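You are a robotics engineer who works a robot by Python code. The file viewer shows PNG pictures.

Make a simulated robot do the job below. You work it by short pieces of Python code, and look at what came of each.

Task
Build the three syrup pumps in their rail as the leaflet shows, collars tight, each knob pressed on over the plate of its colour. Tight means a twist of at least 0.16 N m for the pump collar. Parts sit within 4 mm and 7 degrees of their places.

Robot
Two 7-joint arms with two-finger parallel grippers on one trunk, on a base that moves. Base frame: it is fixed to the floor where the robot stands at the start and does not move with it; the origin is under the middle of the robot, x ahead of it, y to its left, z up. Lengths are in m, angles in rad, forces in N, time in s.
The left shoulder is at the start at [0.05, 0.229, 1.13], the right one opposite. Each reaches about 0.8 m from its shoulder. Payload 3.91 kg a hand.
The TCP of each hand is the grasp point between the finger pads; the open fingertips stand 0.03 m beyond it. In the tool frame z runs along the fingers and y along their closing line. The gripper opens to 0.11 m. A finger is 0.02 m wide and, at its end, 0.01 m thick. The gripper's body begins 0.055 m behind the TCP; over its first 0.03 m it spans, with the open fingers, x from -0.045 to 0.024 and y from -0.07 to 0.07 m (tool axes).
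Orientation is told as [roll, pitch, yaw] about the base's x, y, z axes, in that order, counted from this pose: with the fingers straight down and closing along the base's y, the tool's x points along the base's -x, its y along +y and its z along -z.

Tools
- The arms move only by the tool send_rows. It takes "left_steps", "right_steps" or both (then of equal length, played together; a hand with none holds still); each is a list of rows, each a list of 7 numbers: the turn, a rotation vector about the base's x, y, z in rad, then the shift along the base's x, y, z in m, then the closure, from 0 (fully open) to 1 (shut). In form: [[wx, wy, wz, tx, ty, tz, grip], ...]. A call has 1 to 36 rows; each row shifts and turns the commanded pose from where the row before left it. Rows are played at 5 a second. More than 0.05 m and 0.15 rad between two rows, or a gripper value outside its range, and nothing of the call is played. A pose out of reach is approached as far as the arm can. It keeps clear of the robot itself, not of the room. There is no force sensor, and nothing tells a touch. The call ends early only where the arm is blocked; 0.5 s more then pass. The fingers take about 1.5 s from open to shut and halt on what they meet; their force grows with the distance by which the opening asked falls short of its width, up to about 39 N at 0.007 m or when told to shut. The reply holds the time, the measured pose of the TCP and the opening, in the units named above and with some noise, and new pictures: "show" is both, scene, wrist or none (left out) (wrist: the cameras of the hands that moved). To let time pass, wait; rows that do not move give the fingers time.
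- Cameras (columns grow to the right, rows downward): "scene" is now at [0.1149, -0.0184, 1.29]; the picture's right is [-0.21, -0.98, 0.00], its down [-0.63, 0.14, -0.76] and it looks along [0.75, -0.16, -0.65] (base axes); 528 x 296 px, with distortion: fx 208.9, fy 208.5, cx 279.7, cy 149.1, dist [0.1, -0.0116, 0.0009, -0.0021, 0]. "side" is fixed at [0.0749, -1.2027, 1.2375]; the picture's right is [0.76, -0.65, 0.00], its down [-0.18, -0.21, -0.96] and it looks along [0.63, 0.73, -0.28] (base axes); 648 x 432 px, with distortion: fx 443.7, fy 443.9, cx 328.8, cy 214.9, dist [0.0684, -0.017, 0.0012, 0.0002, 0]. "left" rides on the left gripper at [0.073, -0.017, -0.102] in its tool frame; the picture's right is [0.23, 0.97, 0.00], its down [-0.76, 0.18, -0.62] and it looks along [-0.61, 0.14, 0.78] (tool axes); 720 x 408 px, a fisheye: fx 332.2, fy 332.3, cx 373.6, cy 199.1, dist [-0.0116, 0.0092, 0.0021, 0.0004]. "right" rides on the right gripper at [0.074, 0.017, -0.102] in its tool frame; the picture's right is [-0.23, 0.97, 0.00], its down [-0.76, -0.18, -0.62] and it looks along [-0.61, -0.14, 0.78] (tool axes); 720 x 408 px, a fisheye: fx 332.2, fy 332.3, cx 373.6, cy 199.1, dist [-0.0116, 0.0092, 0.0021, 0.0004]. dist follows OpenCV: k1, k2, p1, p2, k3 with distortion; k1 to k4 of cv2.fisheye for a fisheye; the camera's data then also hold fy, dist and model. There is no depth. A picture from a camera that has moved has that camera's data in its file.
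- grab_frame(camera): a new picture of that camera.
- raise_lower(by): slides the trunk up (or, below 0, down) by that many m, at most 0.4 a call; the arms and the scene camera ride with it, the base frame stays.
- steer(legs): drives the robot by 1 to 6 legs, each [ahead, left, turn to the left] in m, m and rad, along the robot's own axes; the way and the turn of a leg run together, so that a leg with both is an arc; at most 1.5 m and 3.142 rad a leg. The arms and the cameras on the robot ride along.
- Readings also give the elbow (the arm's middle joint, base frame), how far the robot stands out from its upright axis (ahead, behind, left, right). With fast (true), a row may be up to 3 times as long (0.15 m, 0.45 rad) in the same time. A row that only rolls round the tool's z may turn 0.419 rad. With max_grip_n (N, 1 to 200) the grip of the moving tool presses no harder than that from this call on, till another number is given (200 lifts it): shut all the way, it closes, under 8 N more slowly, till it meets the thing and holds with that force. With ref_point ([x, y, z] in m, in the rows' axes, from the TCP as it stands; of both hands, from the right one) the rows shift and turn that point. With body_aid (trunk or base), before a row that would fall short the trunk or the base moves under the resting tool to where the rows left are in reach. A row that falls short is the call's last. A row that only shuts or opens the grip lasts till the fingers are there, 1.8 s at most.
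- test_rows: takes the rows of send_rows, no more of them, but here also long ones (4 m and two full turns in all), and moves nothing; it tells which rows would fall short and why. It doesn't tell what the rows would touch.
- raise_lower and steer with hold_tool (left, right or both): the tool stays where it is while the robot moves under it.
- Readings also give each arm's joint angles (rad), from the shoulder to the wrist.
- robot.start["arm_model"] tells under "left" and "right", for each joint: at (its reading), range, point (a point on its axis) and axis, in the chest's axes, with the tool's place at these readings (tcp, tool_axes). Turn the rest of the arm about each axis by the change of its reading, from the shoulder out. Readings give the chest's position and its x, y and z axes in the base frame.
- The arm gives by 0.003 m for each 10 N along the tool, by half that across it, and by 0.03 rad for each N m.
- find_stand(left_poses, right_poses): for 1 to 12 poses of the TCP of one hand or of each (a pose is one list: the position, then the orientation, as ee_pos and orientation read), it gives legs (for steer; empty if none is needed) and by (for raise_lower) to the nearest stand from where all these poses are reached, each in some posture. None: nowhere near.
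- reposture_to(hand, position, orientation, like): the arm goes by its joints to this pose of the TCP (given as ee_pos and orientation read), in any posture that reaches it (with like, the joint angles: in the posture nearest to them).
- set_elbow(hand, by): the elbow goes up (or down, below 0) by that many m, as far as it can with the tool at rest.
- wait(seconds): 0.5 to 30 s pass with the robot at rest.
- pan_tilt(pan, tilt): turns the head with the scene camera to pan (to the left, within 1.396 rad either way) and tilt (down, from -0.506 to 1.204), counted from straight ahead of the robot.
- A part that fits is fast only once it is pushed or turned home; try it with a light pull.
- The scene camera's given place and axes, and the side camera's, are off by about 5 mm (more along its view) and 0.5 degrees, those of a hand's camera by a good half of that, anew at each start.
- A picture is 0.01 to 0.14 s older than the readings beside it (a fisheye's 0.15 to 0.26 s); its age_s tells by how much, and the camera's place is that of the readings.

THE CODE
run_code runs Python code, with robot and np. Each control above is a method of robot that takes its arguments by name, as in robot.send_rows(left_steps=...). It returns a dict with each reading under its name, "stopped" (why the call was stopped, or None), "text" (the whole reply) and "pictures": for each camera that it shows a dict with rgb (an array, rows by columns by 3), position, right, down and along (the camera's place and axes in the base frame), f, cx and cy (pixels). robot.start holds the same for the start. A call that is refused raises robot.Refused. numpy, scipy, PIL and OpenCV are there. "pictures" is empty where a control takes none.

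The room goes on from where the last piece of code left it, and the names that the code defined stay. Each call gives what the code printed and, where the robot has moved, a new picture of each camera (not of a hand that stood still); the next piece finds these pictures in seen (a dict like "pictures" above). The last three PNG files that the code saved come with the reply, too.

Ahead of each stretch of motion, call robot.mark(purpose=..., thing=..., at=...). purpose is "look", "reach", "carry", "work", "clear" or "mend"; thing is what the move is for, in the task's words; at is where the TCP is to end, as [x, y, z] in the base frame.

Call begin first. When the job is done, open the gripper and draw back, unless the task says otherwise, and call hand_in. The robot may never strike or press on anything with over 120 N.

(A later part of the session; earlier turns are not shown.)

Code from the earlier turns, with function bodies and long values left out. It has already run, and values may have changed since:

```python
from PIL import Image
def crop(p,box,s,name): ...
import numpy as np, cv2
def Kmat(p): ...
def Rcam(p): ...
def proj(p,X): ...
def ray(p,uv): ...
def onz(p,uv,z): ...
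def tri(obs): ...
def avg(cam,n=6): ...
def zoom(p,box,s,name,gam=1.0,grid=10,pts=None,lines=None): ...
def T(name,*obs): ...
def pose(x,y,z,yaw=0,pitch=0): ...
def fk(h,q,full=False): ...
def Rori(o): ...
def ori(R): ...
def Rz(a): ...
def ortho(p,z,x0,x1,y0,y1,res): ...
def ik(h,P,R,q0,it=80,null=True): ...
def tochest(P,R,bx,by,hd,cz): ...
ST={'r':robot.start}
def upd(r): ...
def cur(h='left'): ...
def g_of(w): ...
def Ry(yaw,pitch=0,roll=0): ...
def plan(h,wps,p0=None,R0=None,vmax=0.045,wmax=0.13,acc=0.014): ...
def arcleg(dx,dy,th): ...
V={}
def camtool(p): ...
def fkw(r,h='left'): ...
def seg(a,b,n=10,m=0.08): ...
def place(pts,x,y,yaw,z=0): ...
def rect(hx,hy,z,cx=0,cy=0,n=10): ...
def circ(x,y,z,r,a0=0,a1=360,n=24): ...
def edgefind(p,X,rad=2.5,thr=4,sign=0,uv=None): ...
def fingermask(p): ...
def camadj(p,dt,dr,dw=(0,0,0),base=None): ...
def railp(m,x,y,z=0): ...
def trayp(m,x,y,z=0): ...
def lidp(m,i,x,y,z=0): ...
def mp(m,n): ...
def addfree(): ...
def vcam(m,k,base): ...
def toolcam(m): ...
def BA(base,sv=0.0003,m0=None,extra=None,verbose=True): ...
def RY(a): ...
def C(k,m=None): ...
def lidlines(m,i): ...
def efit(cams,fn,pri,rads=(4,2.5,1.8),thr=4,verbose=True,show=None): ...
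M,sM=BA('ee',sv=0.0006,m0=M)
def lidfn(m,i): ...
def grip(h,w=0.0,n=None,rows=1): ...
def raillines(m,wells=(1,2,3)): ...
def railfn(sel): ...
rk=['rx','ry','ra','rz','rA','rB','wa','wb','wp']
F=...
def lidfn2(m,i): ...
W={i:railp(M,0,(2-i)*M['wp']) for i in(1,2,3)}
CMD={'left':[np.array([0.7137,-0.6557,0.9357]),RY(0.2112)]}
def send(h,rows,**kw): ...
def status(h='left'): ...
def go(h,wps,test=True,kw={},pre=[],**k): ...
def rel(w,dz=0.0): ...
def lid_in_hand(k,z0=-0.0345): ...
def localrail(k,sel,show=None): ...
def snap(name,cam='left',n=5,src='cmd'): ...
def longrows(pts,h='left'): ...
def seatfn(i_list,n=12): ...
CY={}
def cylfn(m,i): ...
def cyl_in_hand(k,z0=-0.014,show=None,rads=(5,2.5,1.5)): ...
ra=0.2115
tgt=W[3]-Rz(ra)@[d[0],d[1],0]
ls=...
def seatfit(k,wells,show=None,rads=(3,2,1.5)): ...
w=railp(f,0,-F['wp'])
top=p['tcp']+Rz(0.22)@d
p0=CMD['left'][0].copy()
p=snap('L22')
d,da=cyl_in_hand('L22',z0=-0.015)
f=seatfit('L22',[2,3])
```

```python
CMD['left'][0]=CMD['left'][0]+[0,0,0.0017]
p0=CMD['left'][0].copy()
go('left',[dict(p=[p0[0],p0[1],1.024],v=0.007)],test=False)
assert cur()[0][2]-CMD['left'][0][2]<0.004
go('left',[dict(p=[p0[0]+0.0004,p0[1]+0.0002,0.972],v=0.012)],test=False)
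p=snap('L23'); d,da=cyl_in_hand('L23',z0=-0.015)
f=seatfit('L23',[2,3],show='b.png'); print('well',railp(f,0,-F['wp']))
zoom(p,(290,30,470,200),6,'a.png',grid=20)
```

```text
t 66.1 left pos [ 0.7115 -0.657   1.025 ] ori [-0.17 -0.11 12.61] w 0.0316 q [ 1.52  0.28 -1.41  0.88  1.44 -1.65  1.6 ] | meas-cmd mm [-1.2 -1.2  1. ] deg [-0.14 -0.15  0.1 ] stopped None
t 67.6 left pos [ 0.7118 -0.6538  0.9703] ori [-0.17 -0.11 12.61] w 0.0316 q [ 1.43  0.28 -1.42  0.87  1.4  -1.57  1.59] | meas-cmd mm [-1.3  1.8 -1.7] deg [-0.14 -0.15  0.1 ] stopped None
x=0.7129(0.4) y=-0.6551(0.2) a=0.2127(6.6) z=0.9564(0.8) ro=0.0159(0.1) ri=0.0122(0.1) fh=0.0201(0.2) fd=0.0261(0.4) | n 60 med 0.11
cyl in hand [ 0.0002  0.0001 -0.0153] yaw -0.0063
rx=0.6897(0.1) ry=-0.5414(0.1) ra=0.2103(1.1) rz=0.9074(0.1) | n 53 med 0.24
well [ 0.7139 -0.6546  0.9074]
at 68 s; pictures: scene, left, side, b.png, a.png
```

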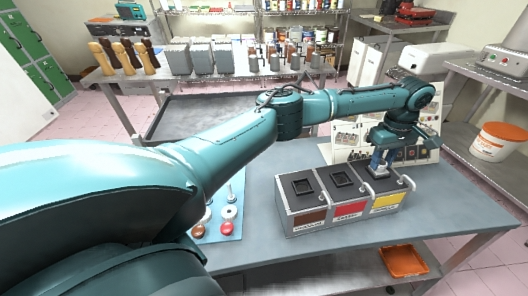

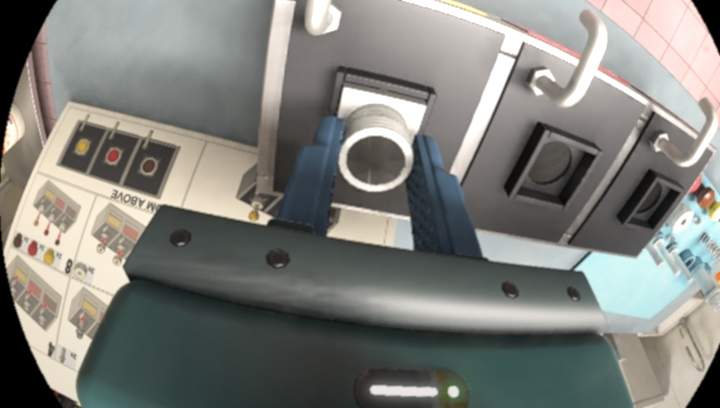

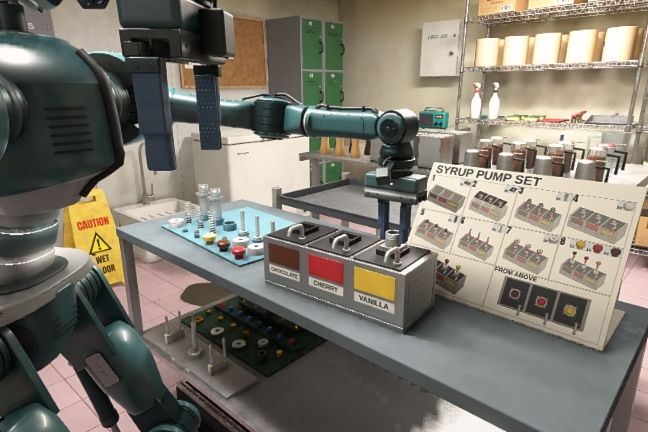

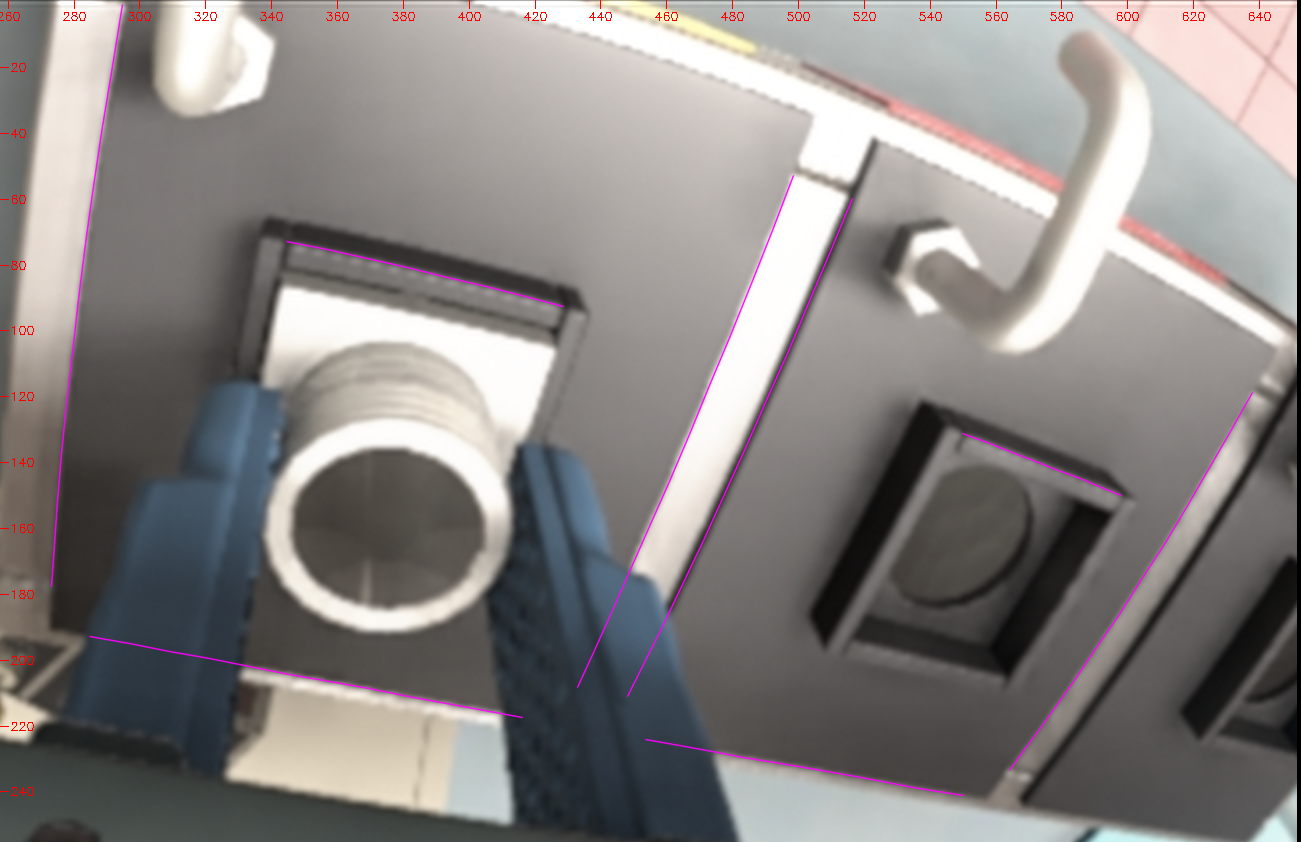

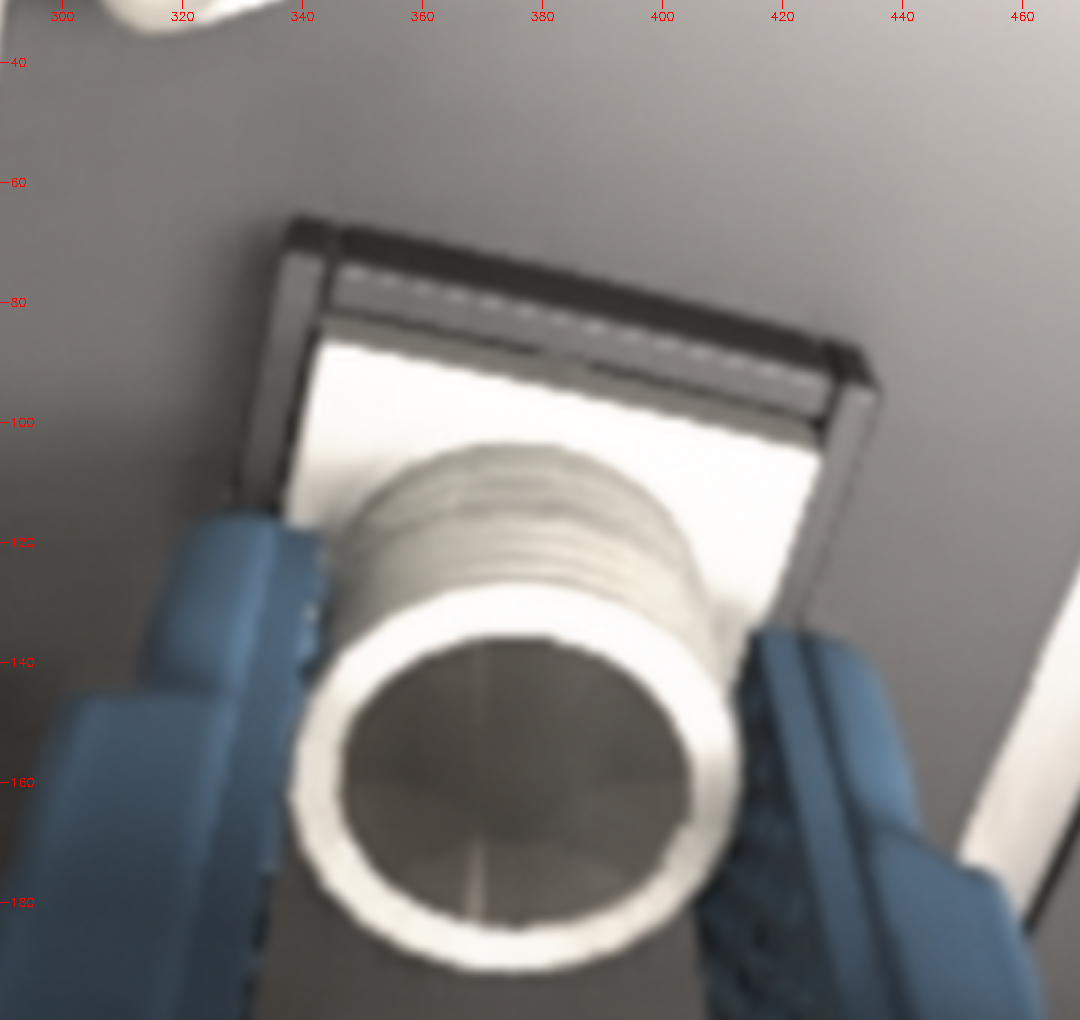

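```python
p0=CMD['left'][0]+[0.001,0.0005,0]
go('left',[dict(p=[p0[0],p0[1],0.9705],v=0.002,b=0.001),dict(p=[p0[0],p0[1],0.9515],v=0.004)],test=False)
p=snap('L24',src='ee'); d,da=cyl_in_hand('L24',z0=-0.015)
f=seatfit('L24',[2,3]); print('well',railp(f,0,-F['wp']))
zoom(p,(290,30,470,200),6,'a.png',grid=20)
zoom(snap('sd9','side'),(350,200,440,275),10,'b.png')
```

```text
t 69.0 left pos [ 0.7129 -0.6565  0.9622] ori [-0.4  -0.11 12.61] w 0.0316 q [ 1.41  0.26 -1.42  0.84  1.38 -1.55  1.57] | meas-cmd mm [-1.2 -1.4 10.7] deg [-0.37 -0.2   0.1 ] stopped None
x=0.7132(0.4) y=-0.6563(0.2) a=0.2142(6.8) z=0.9466(0.8) ro=0.0159(0.1) ri=0.0122(0.1) fh=0.0201(0.2) fd=0.0260(0.4) | n 60 med 0.12
cyl in hand [ 0.0003  0.0001 -0.0156] yaw -0.0056
rx=0.6879(0.1) ry=-0.5425(0.1) ra=0.2160(1.1) rz=0.9085(0.1) | n 52 med 0.30
well [ 0.7127 -0.6556  0.9085]
at 69 s; pictures: scene, left, side, a.png, b.png
```

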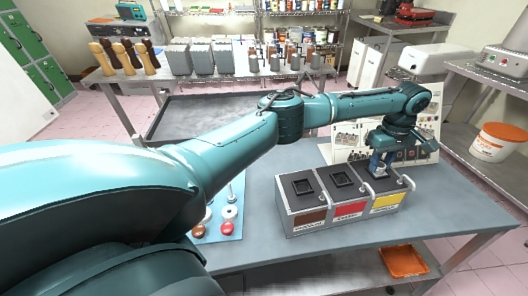

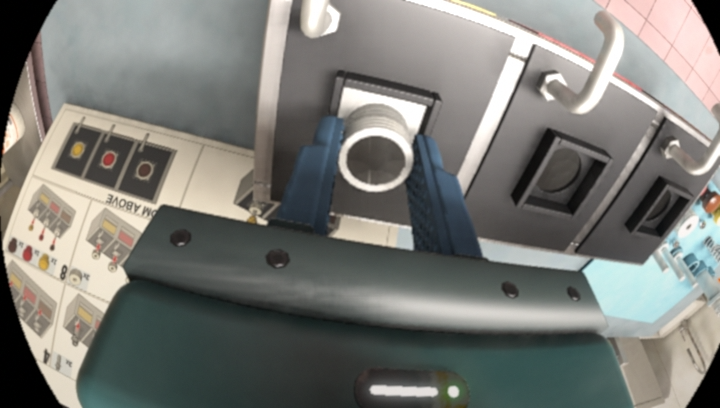

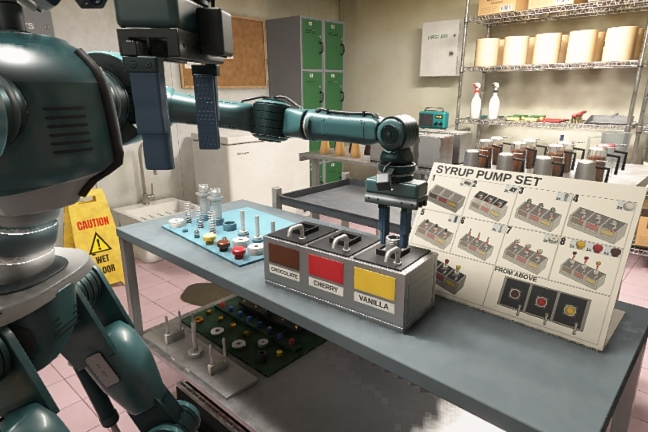

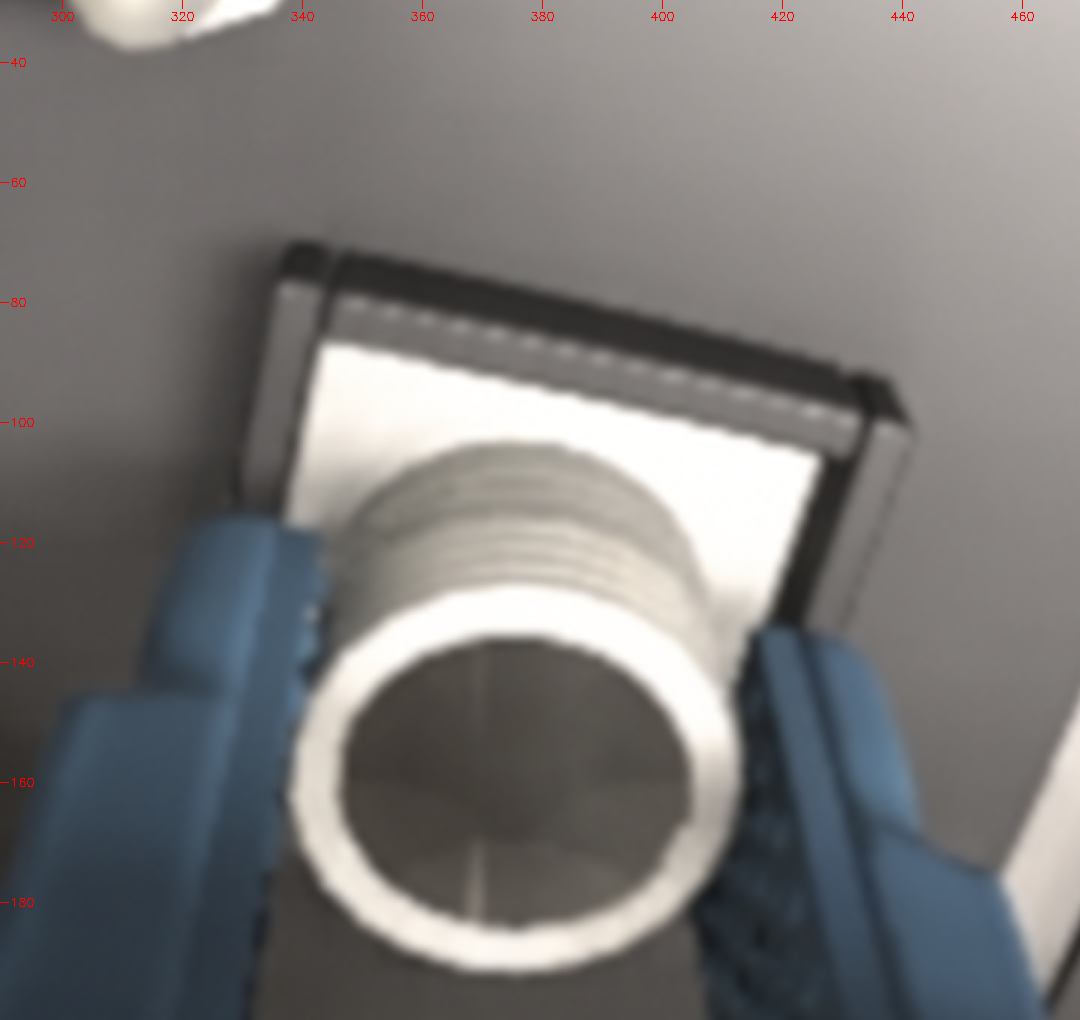

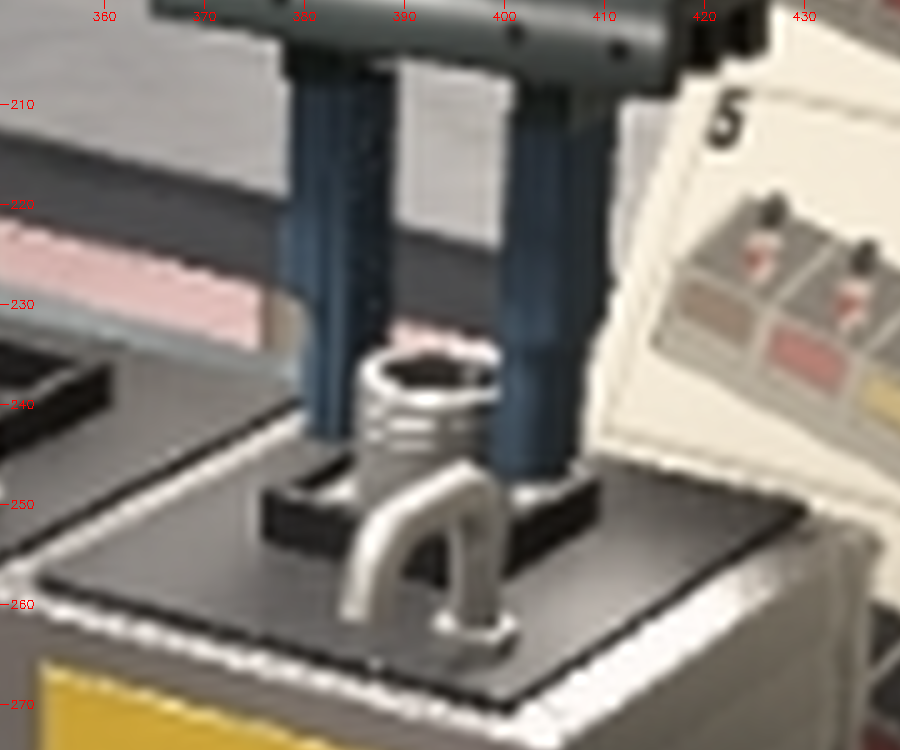

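```python
robot.mark(purpose='clear',thing='pump cylinder in the vanilla lid',at=[0.714,-0.655,1.0])
send('left',rel(0.054,0.008))
snap('L25'); 
p0=CMD['left'][0]; c=CY[2]
robot.mark(purpose='reach',thing='pump cylinder (middle one on the tray)',at=[c['x'],c['y'],0.929])
go('left',[dict(p=[p0[0],p0[1],1.02],b=0.03),dict(p=[0.70,-0.25,1.02],R=RY(0.1),b=0.12),dict(p=[c['x'],c['y'],1.0],R=RY(0.044),b=0.03),dict(p=[c['x'],c['y'],0.962],b=0),dict(p=[c['x'],c['y'],0.929],v=0.012)])
snap('L26'); d,da=cyl_in_hand('L26',z0=-0.015,show='a.png')
print('released one:'); d_,da_=cyl_in_hand('L25',z0=-0.015); f=seatfit('L25',[2,3]); print('well',railp(f,0,-F['wp']))
zoom(V['L25'],(290,30,470,200),6,'b.png',grid=20)
```

```text
t 69.9 left pos [ 0.713  -0.6562  0.9597] ori [-0.4  -0.23 12.61] w 0.0535 q [ 1.41  0.27 -1.42  0.86  1.38 -1.55  1.58] | meas-cmd mm [-1.1 -1.1  0.2] deg [-0.34 -0.31  0.1 ] stopped None
t 75.5 left pos [0.7072 0.0893 0.9294] ori [-0.17 -0.06  2.92] w 0.0535 q [ 1.43  2.25 -1.81  1.61  1.65 -1.22  0.17] | meas-cmd mm [-0.8 -2.2  0.4] deg [-0.17 -0.07  0.4 ] stopped None
x=0.7084(0.5) y=0.0928(0.1) a=0.0417(6.6) z=0.9144(0.8) ro=0.0158(0.1) ri=0.0123(0.1) fh=0.0202(0.2) fd=0.0262(0.4) | n 83 med 0.26
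cyl in hand [ 0.0006  0.0017 -0.0146] yaw -0.0077
released one:
x=0.7157(0.4) y=-0.6548(0.2) a=0.2156(6.7) z=0.9458(0.7) ro=0.0159(0.1) ri=0.0123(0.1) fh=0.0202(0.2) fd=0.0261(0.4) | n 84 med 0.19
cyl in hand [ 0.0019  0.0001 -0.0137] yaw -0.0035
rx=0.6868(0.1) ry=-0.5419(0.1) ra=0.2168(1.2) rz=0.9078(0.1) | n 40 med 0.21
well [ 0.7117 -0.655   0.9078]
at 76 s; pictures: scene, left, side, a.png, b.png
```

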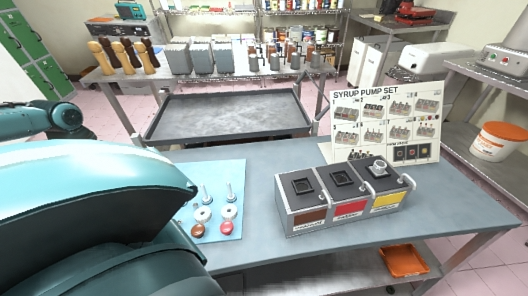

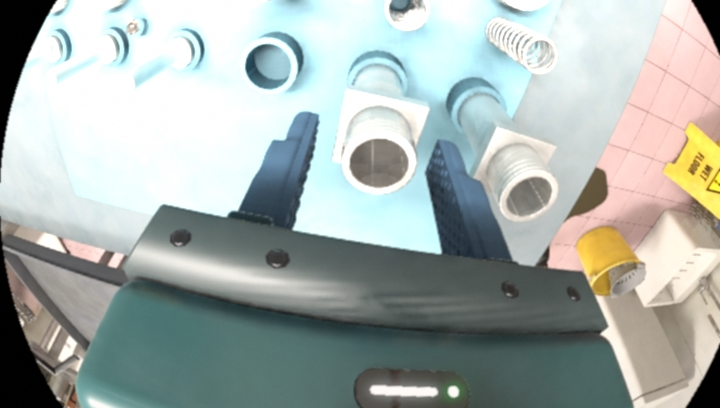

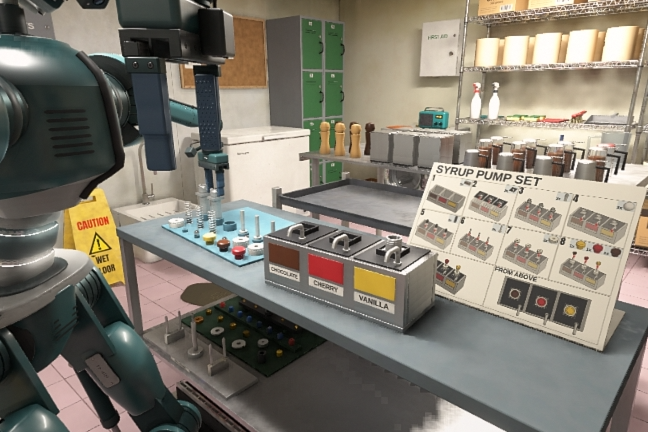

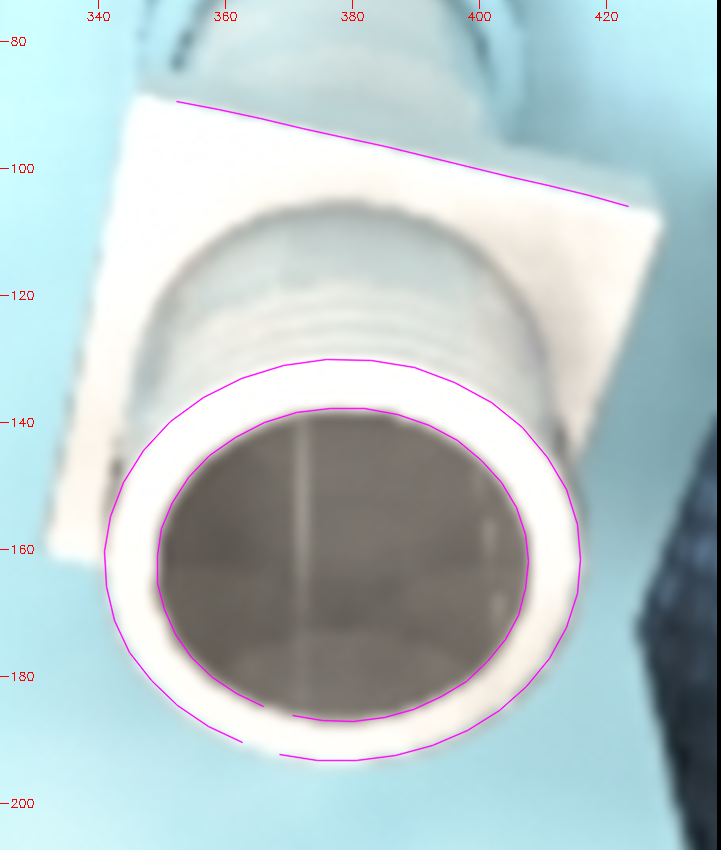

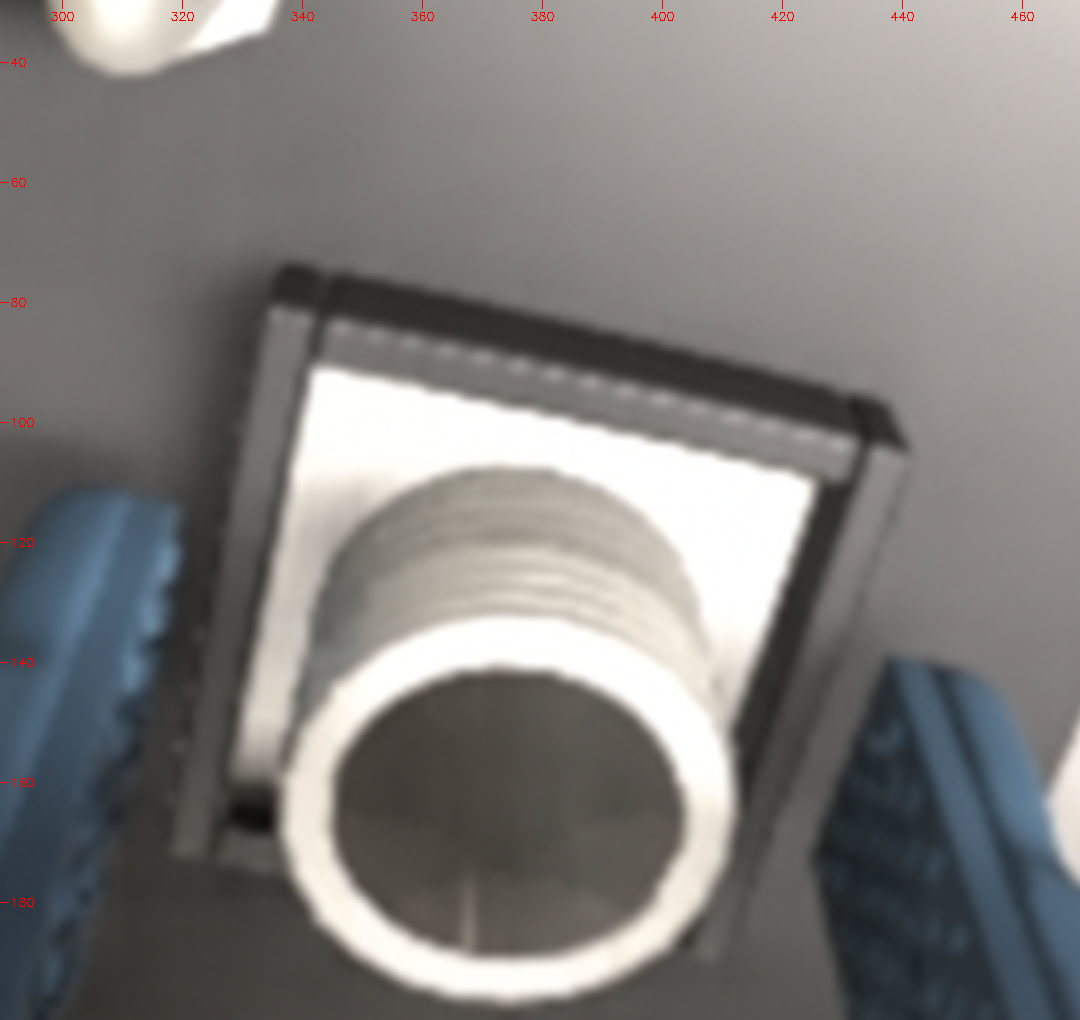

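```python
def centre_grip(dxy,wmid,n=30):
    return send('left',[[0,0,0,float(dxy[0]),float(dxy[1]),0,g_of(wmid)],[0,0,0,0,0,0,1.0]],max_grip_n=n)
def cyl_carry(j,name,tag):
    snap(tag+'g'); d,da=cyl_in_hand(tag+'g',z0=-0.015)
    assert 0.028<ST['r']['left_width']<0.035
    tgt=W[j]-Rz(ra)@[d[0],d[1],0]+[0.0003,0.0003,0]
    robot.mark(purpose='carry',thing='pump cylinder into the %s lid'%name,at=[*tgt[:2],0.96])
    p0=CMD['left'][0]
    via=[dict(p=[0.695,-0.36,1.09],R=RY(0.18),b=0.1)] if j>1 else [dict(p=[0.695,-0.2,1.085],R=RY(0.14),b=0.1)]
    go('left',[dict(p=[p0[0],p0[1],0.96],v=0.015,b=0),dict(p=[p0[0],p0[1],1.06],b=0.05),*via,dict(p=[*tgt[:2],1.09],R=RY(ra-da-0.002),b=0.02),dict(p=[*tgt[:2],1.064],v=0.01)],acc=0.01)
    p=snap(tag+'h'); d,da=cyl_in_hand(tag+'h',z0=-0.015); k=tag+'h'
    f=seatfit(k,[1,2] if j==1 else [1,2,3]); w=railp(f,0,(2-j)*F['wp']); top=p['tcp']+Rz(0.22)@d; print('well',w,'top',top)
    g=efit([C(k)],lambda m,i:[circ(m['x'],m['y'],top[2]-0.120,m['r'],110,290,16)],dict(x=(top[0]+.001,.002),y=(top[1]+.0005,.002),r=(.016,.0002)),rads=(3,2,1.5),thr=2,show='b.png')
    h=efit([C(k)],lambda m,i:[circ(m['x'],m['y'],f['rz']+0.0025,m['r'],130,290,16)],dict(x=(w[0],.002),y=(w[1],.002),r=(.0172,.0002)),rads=(2,1.5),thr=2,show='c.png')
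    return f,g,h
centre_grip([0.0003,0.0015],0.046)
f,g,h=cyl_carry(2,'cherry','L27')
```

```text
t 76.7 left pos [0.707  0.0924 0.9301] ori [-0.17 -0.06  2.92] w 0.0314 q [ 1.43  2.25 -1.81  1.61  1.66 -1.22  0.17] | meas-cmd mm [-1.3 -0.6  1.1] deg [-0.17 -0.07  0.4 ] stopped None
x=0.7080(0.5) y=0.0928(0.1) a=0.0488(6.6) z=0.9150(0.8) ro=0.0160(0.1) ri=0.0122(0.1) fh=0.0202(0.2) fd=0.0261(0.4) | n 58 med 0.21
cyl in hand [ 0.     -0.0001 -0.0142] yaw -0.0017
t 82.1 left pos [ 0.6893 -0.5418  1.0651] ori [-0.06  0.   12.03] w 0.0318 q [ 1.48  0.68 -1.29  1.52  1.48 -1.79  1.82] | meas-cmd mm [0.4 0.4 1.1] deg [-0.06 -0.01 -0.07] stopped None
x=0.6892(0.4) y=-0.5419(0.2) a=0.2083(6.6) z=1.0496(0.8) ro=0.0159(0.1) ri=0.0122(0.1) fh=0.0202(0.2) fd=0.0262(0.4) | n 60 med 0.11
cyl in hand [ 0.0003  0.0002 -0.0146] yaw -0.0015
rx=0.6889(0.1) ry=-0.5416(0.1) ra=0.2129(0.7) rz=0.9066(0.2) | n 99 med 0.18
well [ 0.6889 -0.5416  0.9066] top [ 0.6892 -0.5419  1.0496]
x=0.6904(0.2) y=-0.5414(0.2) r=0.0162(0.2) | n 14 med 0.06
x=0.6895(0.3) y=-0.5413(0.2) r=0.0174(0.2) | n 15 med 0.56
at 82 s; pictures: scene, left, side, b.png, c.png
```

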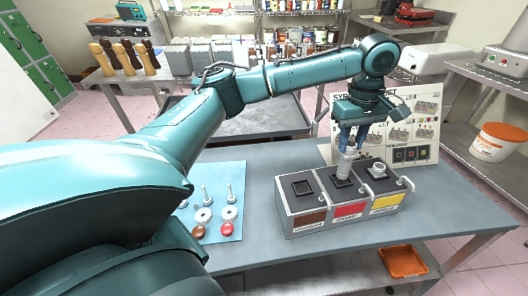

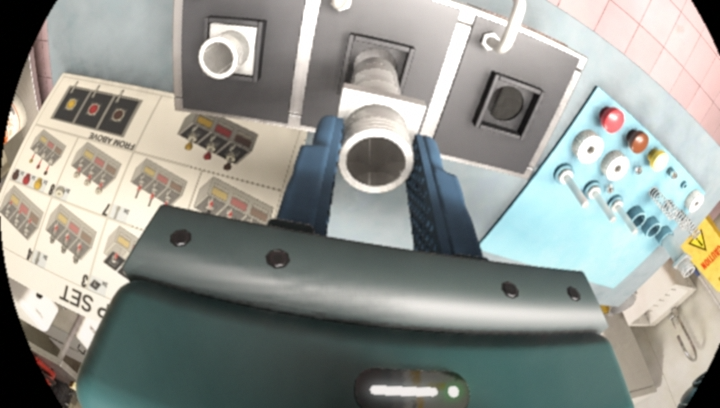

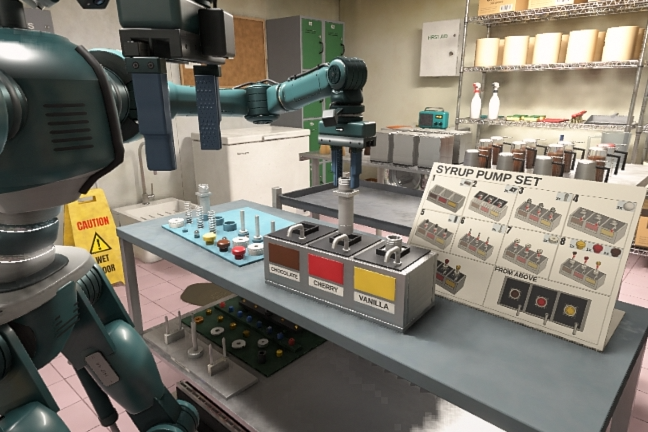

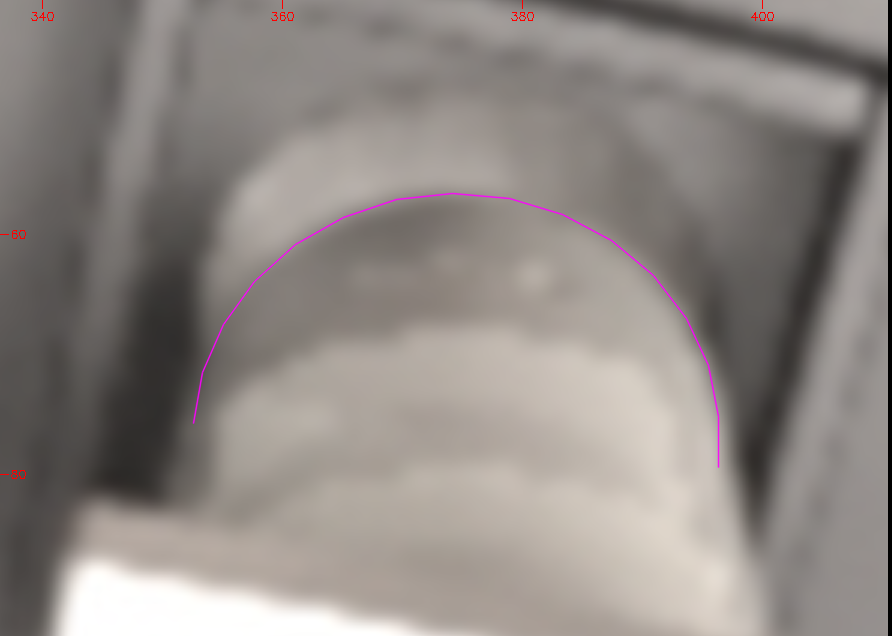

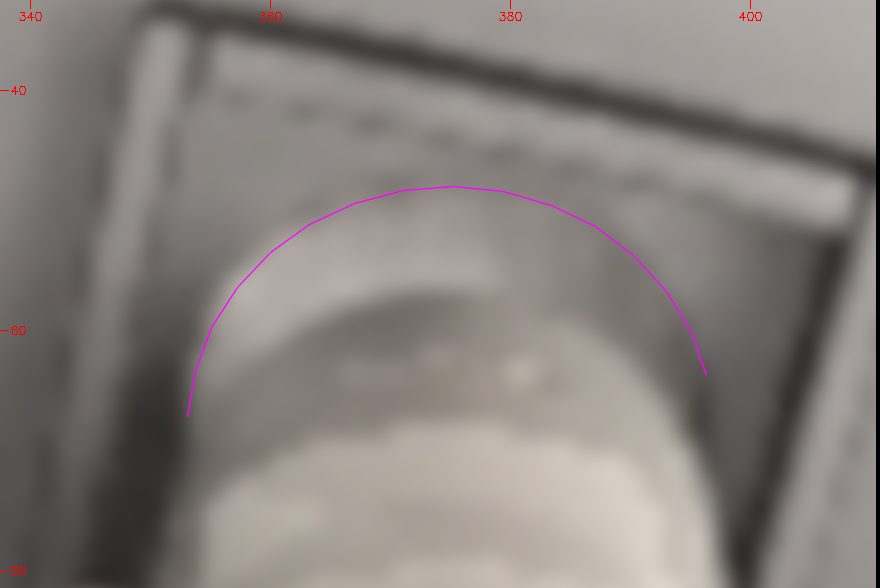

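```python
def cyl_insert(dx,dy,zseat,tag,wells):
    p0=CMD['left'][0]+[dx,dy,0]
    go('left',[dict(p=[p0[0],p0[1],1.055],v=0.007,b=0.003),dict(p=[p0[0],p0[1],1.030],v=0.007)],test=False)
    assert cur()[0][2]-CMD['left'][0][2]<0.004
    go('left',[dict(p=[p0[0],p0[1],0.975],v=0.014,b=0),dict(p=[p0[0],p0[1],zseat-0.005],v=0.004)],test=False)
    p=snap(tag,src='ee'); d,da=cyl_in_hand(tag,z0=-0.015)
    f=seatfit(tag,wells); print('top above rail',p['tcp'][2]+d[2]-f['rz'])
    zoom(p,(290,30,470,200),6,'a.png',grid=20)
cyl_insert(-0.0003,0.0001,0.9594,'L28',[1,2,3])
zoom(snap('sd10','side'),(300,195,440,275),9,'b.png')
```

```text
t 83.6 left pos [ 0.689  -0.5428  1.0301] ori [-0.17  0.   12.03] w 0.0318 q [ 1.42  0.7  -1.32  1.54  1.45 -1.72  1.81] | meas-cmd mm [ 0.4 -0.7  0.1] deg [-0.17 -0.04 -0.07] stopped None
t 85.9 left pos [ 0.6886 -0.5443  0.9612] ori [-0.17 -0.11 12.03] w 0.0318 q [ 1.3   0.69 -1.36  1.51  1.36 -1.59  1.79] | meas-cmd mm [-0.  -2.2  6.8] deg [-0.14 -0.15 -0.07] stopped None
x=0.6890(0.4) y=-0.5440(0.2) a=0.2019(6.6) z=0.9464(0.8) ro=0.0159(0.1) ri=0.0122(0.1) fh=0.0201(0.2) fd=0.0261(0.4) | n 60 med 0.12
cyl in hand [ 0.0004  0.0002 -0.0148] yaw -0.0079
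rx=0.6888(0.1) ry=-0.5430(0.1) ra=0.2130(0.5) rz=0.9090(0.1) | n 95 med 0.40
top above rail 0.0374567192998172
at 86 s; pictures: scene, left, side, a.png, b.png
```

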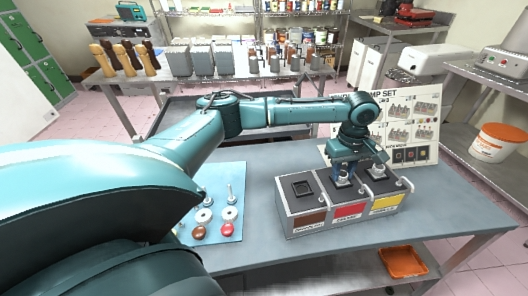

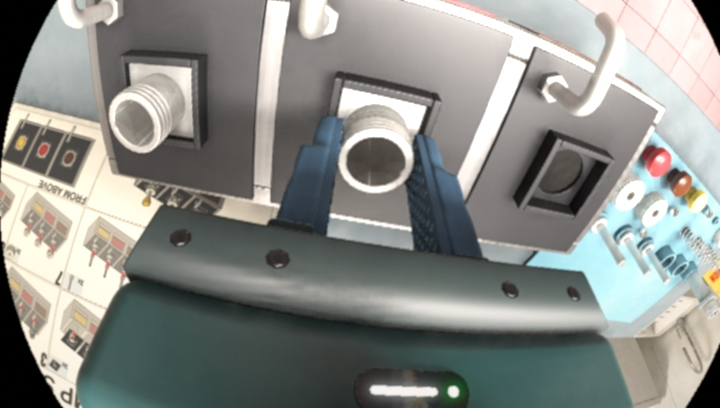

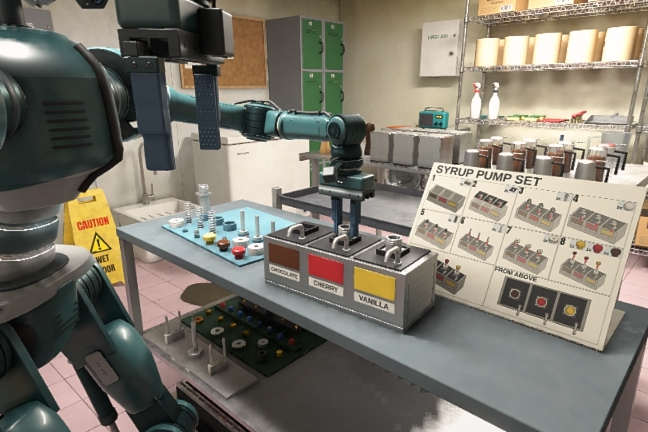

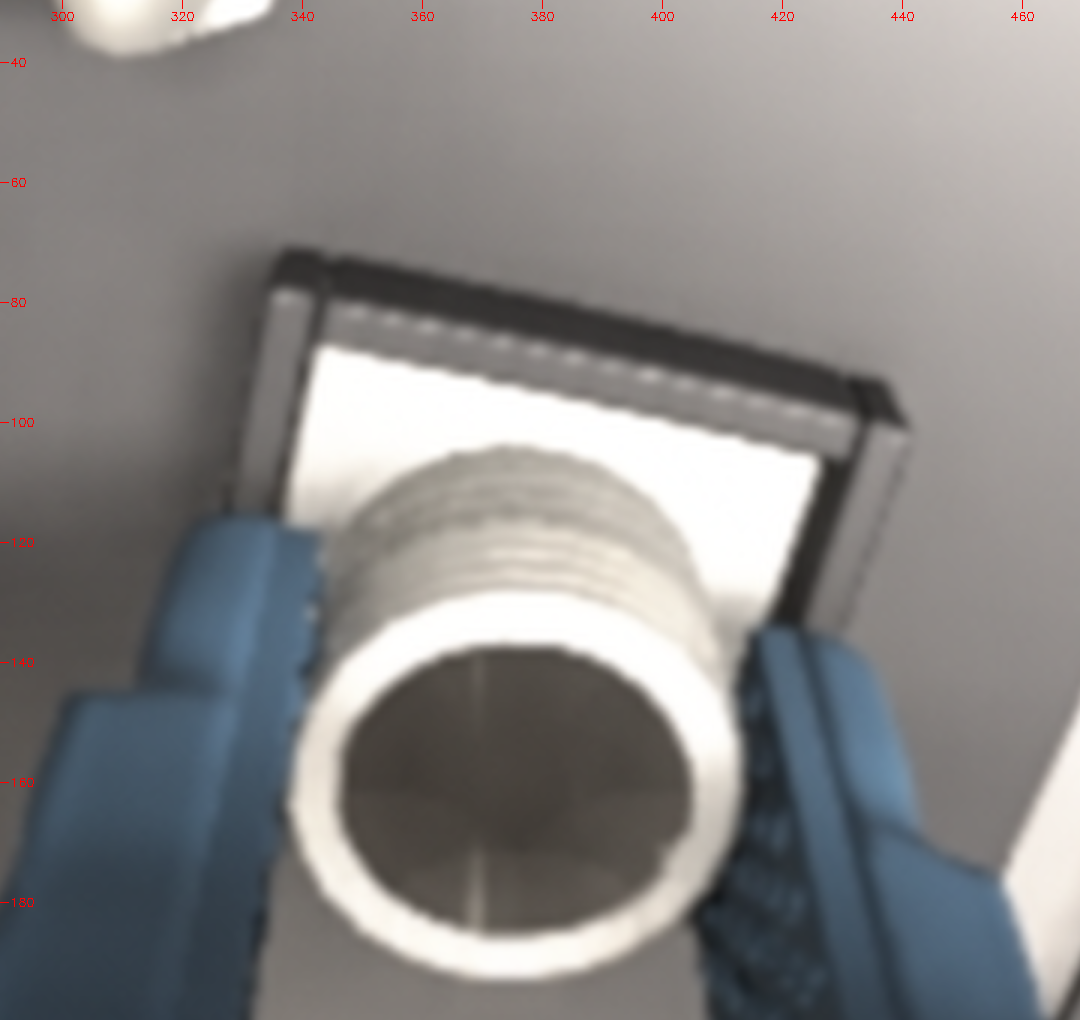

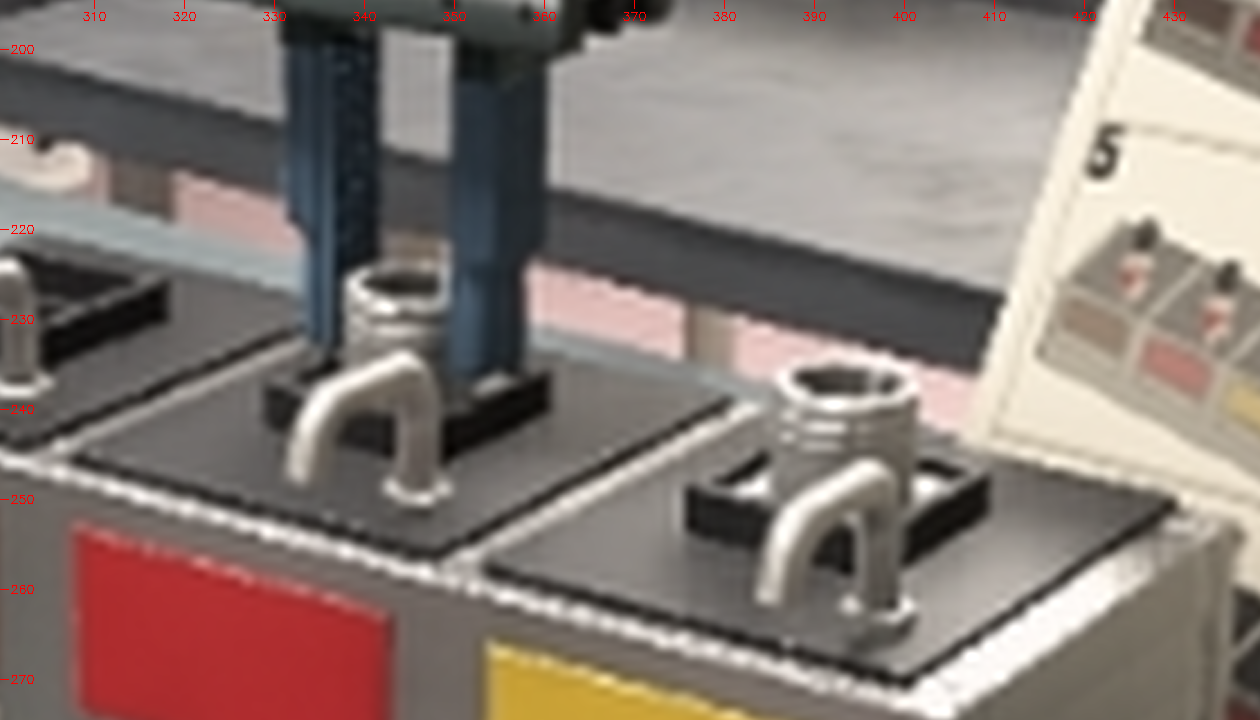

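```python
c=efit([C('L26')],lambda m,i:[circ(m['x'],m['y'],0.9144,0.0158),circ(m['x'],m['y'],0.9144,0.0123)],dict(x=(0.7045,.003),y=(0.168,.003)),rads=(4,2,1.5))
robot.mark(purpose='clear',thing='pump cylinder in the cherry lid',at=[0.689,-0.542,1.0])
send('left',rel(0.054,0.005))
p0=CMD['left'][0]
robot.mark(purpose='reach',thing='pump cylinder (left one on the tray)',at=[c['x'],c['y'],0.929])
go('left',[dict(p=[p0[0],p0[1],1.02],b=0.03),dict(p=[0.70,-0.2,1.02],R=RY(0.1),b=0.12),dict(p=[c['x'],c['y'],1.0],R=RY(0.040),b=0.03),dict(p=[c['x'],c['y'],0.962],b=0),dict(p=[c['x'],c['y'],0.929],v=0.012)])
snap('L29'); d,da=cyl_in_hand('L29',z0=-0.015)
assert np.hypot(d[0],d[1])<0.003
centre_grip(Rz(0.045)@d,0.046)
f,g,h=cyl_carry(1,'chocolate','L30')
```

```text
x=0.7049(0.1) y=0.1687(0.1) | n 32 med 0.26
t 86.8 left pos [ 0.6878 -0.5429  0.9582] ori [-0.17 -0.11 12.03] w 0.0534 q [ 1.29  0.69 -1.35  1.52  1.35 -1.59  1.8 ] | meas-cmd mm [-0.8 -0.8 -1.2] deg [-0.14 -0.15 -0.07] stopped None
t 92.1 left pos [0.705  0.1684 0.9289] ori [-0.23  0.    2.41] w 0.0534 q [ 1.47  2.24 -1.86  1.34  1.73 -1.23 -0.11] | meas-cmd mm [ 0.1 -0.3 -0.1] deg [-0.23 -0.01  0.11] stopped None
x=0.7048(0.5) y=0.1682(0.1) a=0.0433(6.6) z=0.9139(0.8) ro=0.0158(0.1) ri=0.0123(0.1) fh=0.0202(0.2) fd=0.0262(0.4) | n 83 med 0.21
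cyl in hand [-0.0002 -0.0004 -0.0151] yaw 0.0021
t 93.3 left pos [0.7043 0.1678 0.9305] ori [-0.23  0.    2.41] w 0.0315 q [ 1.46  2.24 -1.86  1.34  1.73 -1.23 -0.11] | meas-cmd mm [-0.5 -0.5  1.5] deg [-0.23 -0.01  0.11] stopped None
x=0.7054(0.5) y=0.1682(0.1) a=0.0433(6.6) z=0.9142(0.8) ro=0.0158(0.1) ri=0.0123(0.1) fh=0.0202(0.2) fd=0.0261(0.4) | n 60 med 0.16
cyl in hand [ 0.0007 -0.     -0.0151] yaw 0.0022
t 98.5 left pos [ 0.6637 -0.4296  1.0648] ori [ 0.06 -0.11 12.15] w 0.0315 q [ 1.39  1.04 -1.19  1.96  1.57 -1.81  1.89] | meas-cmd mm [-0.3 -0.4  0.8] deg [ 0.08 -0.1   0.27] stopped None
x=0.6645(0.4) y=-0.4290(0.2) a=0.2128(6.6) z=1.0493(0.8) ro=0.0159(0.1) ri=0.0122(0.1) fh=0.0202(0.2) fd=0.0261(0.4) | n 58 med 0.14
cyl in hand [ 0.0006  0.0002 -0.0149] yaw 0.0012
rx=0.6883(0.1) ry=-0.5430(0.1) ra=0.2088(1.3) rz=0.9061(0.2) | n 60 med 0.16
well [ 0.6643 -0.4297  0.9061] top [ 0.6645 -0.429   1.0493]
x=0.6653(0.3) y=-0.4279(0.2) r=0.0161(0.2) | n 14 med 0.30
x=0.6648(0.3) y=-0.4285(0.2) r=0.0171(0.2) | n 14 med 0.22
at 99 s; pictures: scene, left, side, b.png, c.png
```

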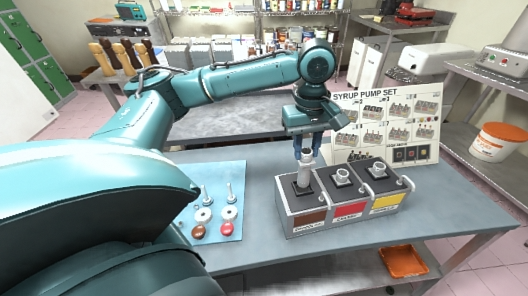

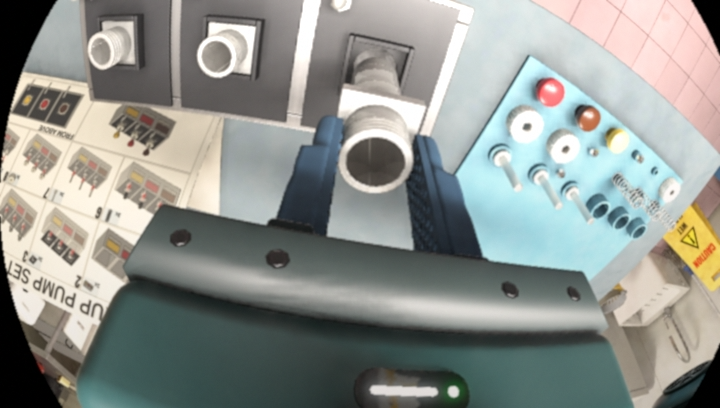

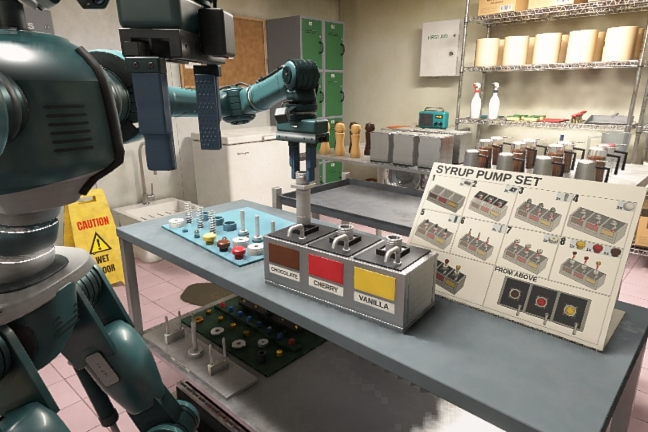

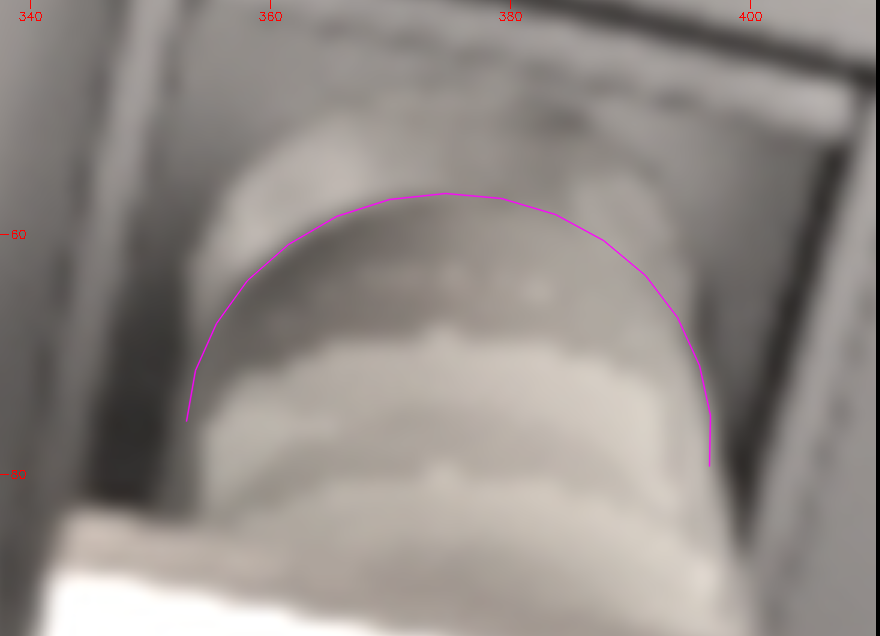

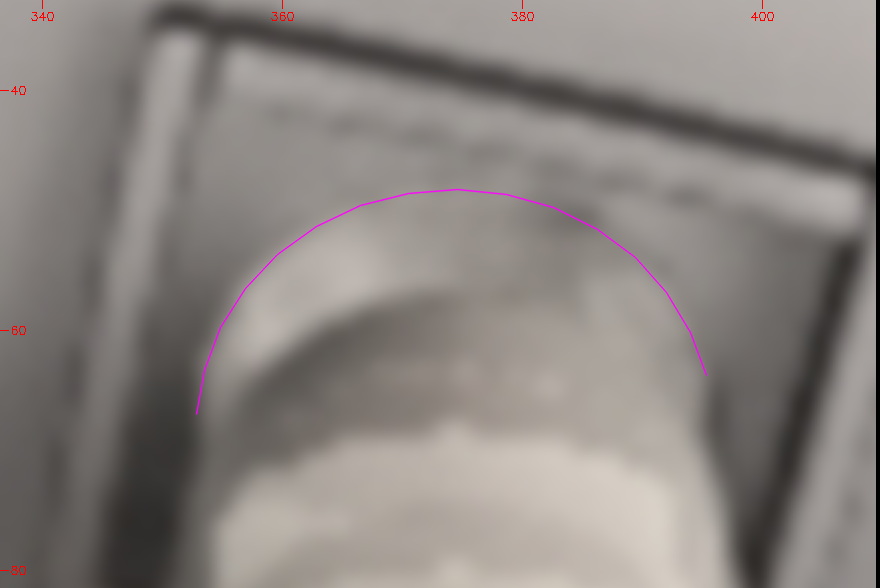

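```python
cyl_insert(-0.0001,-0.0003,0.9597,'L31',[1,2])
ims=[]
for n,ks in [('ballA',['L18','L17','L16','L30h']),('ballC',['L18','L17','L16','L30h']),('ballD',['L18','L19','L26','L3'])]:
    row=[]
    for k in ks:
        X=mp(M,n); uv=proj(C(k),X)[0]; 
        row.append(zoom(V[k],(uv[0]-18,uv[1]-18,int(uv[0]-18)+36,int(uv[1]-18)+36),9,None,gam=1.6,pts=[uv]))
    ims.append(np.hstack(row))
Image.fromarray(np.vstack(ims)).save('b.png')
```

```text
t 100.1 left pos [ 0.6633 -0.4293  1.0316] ori [ 0.06 -0.11 12.15] w 0.0315 q [ 1.32  1.05 -1.22  1.97  1.5  -1.74  1.88] | meas-cmd mm [-0.6  0.2  1.6] deg [ 0.08 -0.1   0.27] stopped None
t 102.3 left pos [ 0.6632 -0.4307  0.9599] ori [-0.06 -0.11 12.15] w 0.0315 q [ 1.18  1.04 -1.27  1.95  1.37 -1.6   1.87] | meas-cmd mm [-0.7 -1.2  5.2] deg [-0.03 -0.12  0.27] stopped None
x=0.6644(0.4) y=-0.4301(0.2) a=0.2135(6.7) z=0.9440(0.8) ro=0.0161(0.1) ri=0.0123(0.1) fh=0.0200(0.2) fd=0.0257(0.4) | n 59 med 0.13
cyl in hand [ 0.0013  0.0003 -0.0159] yaw 0.002
rx=0.6886(0.1) ry=-0.5435(0.1) ra=0.2112(0.9) rz=0.9075(0.1) | n 62 med 0.21
top above rail 0.0364838204176936
at 102 s; pictures: scene, left, side, a.png, b.png
```

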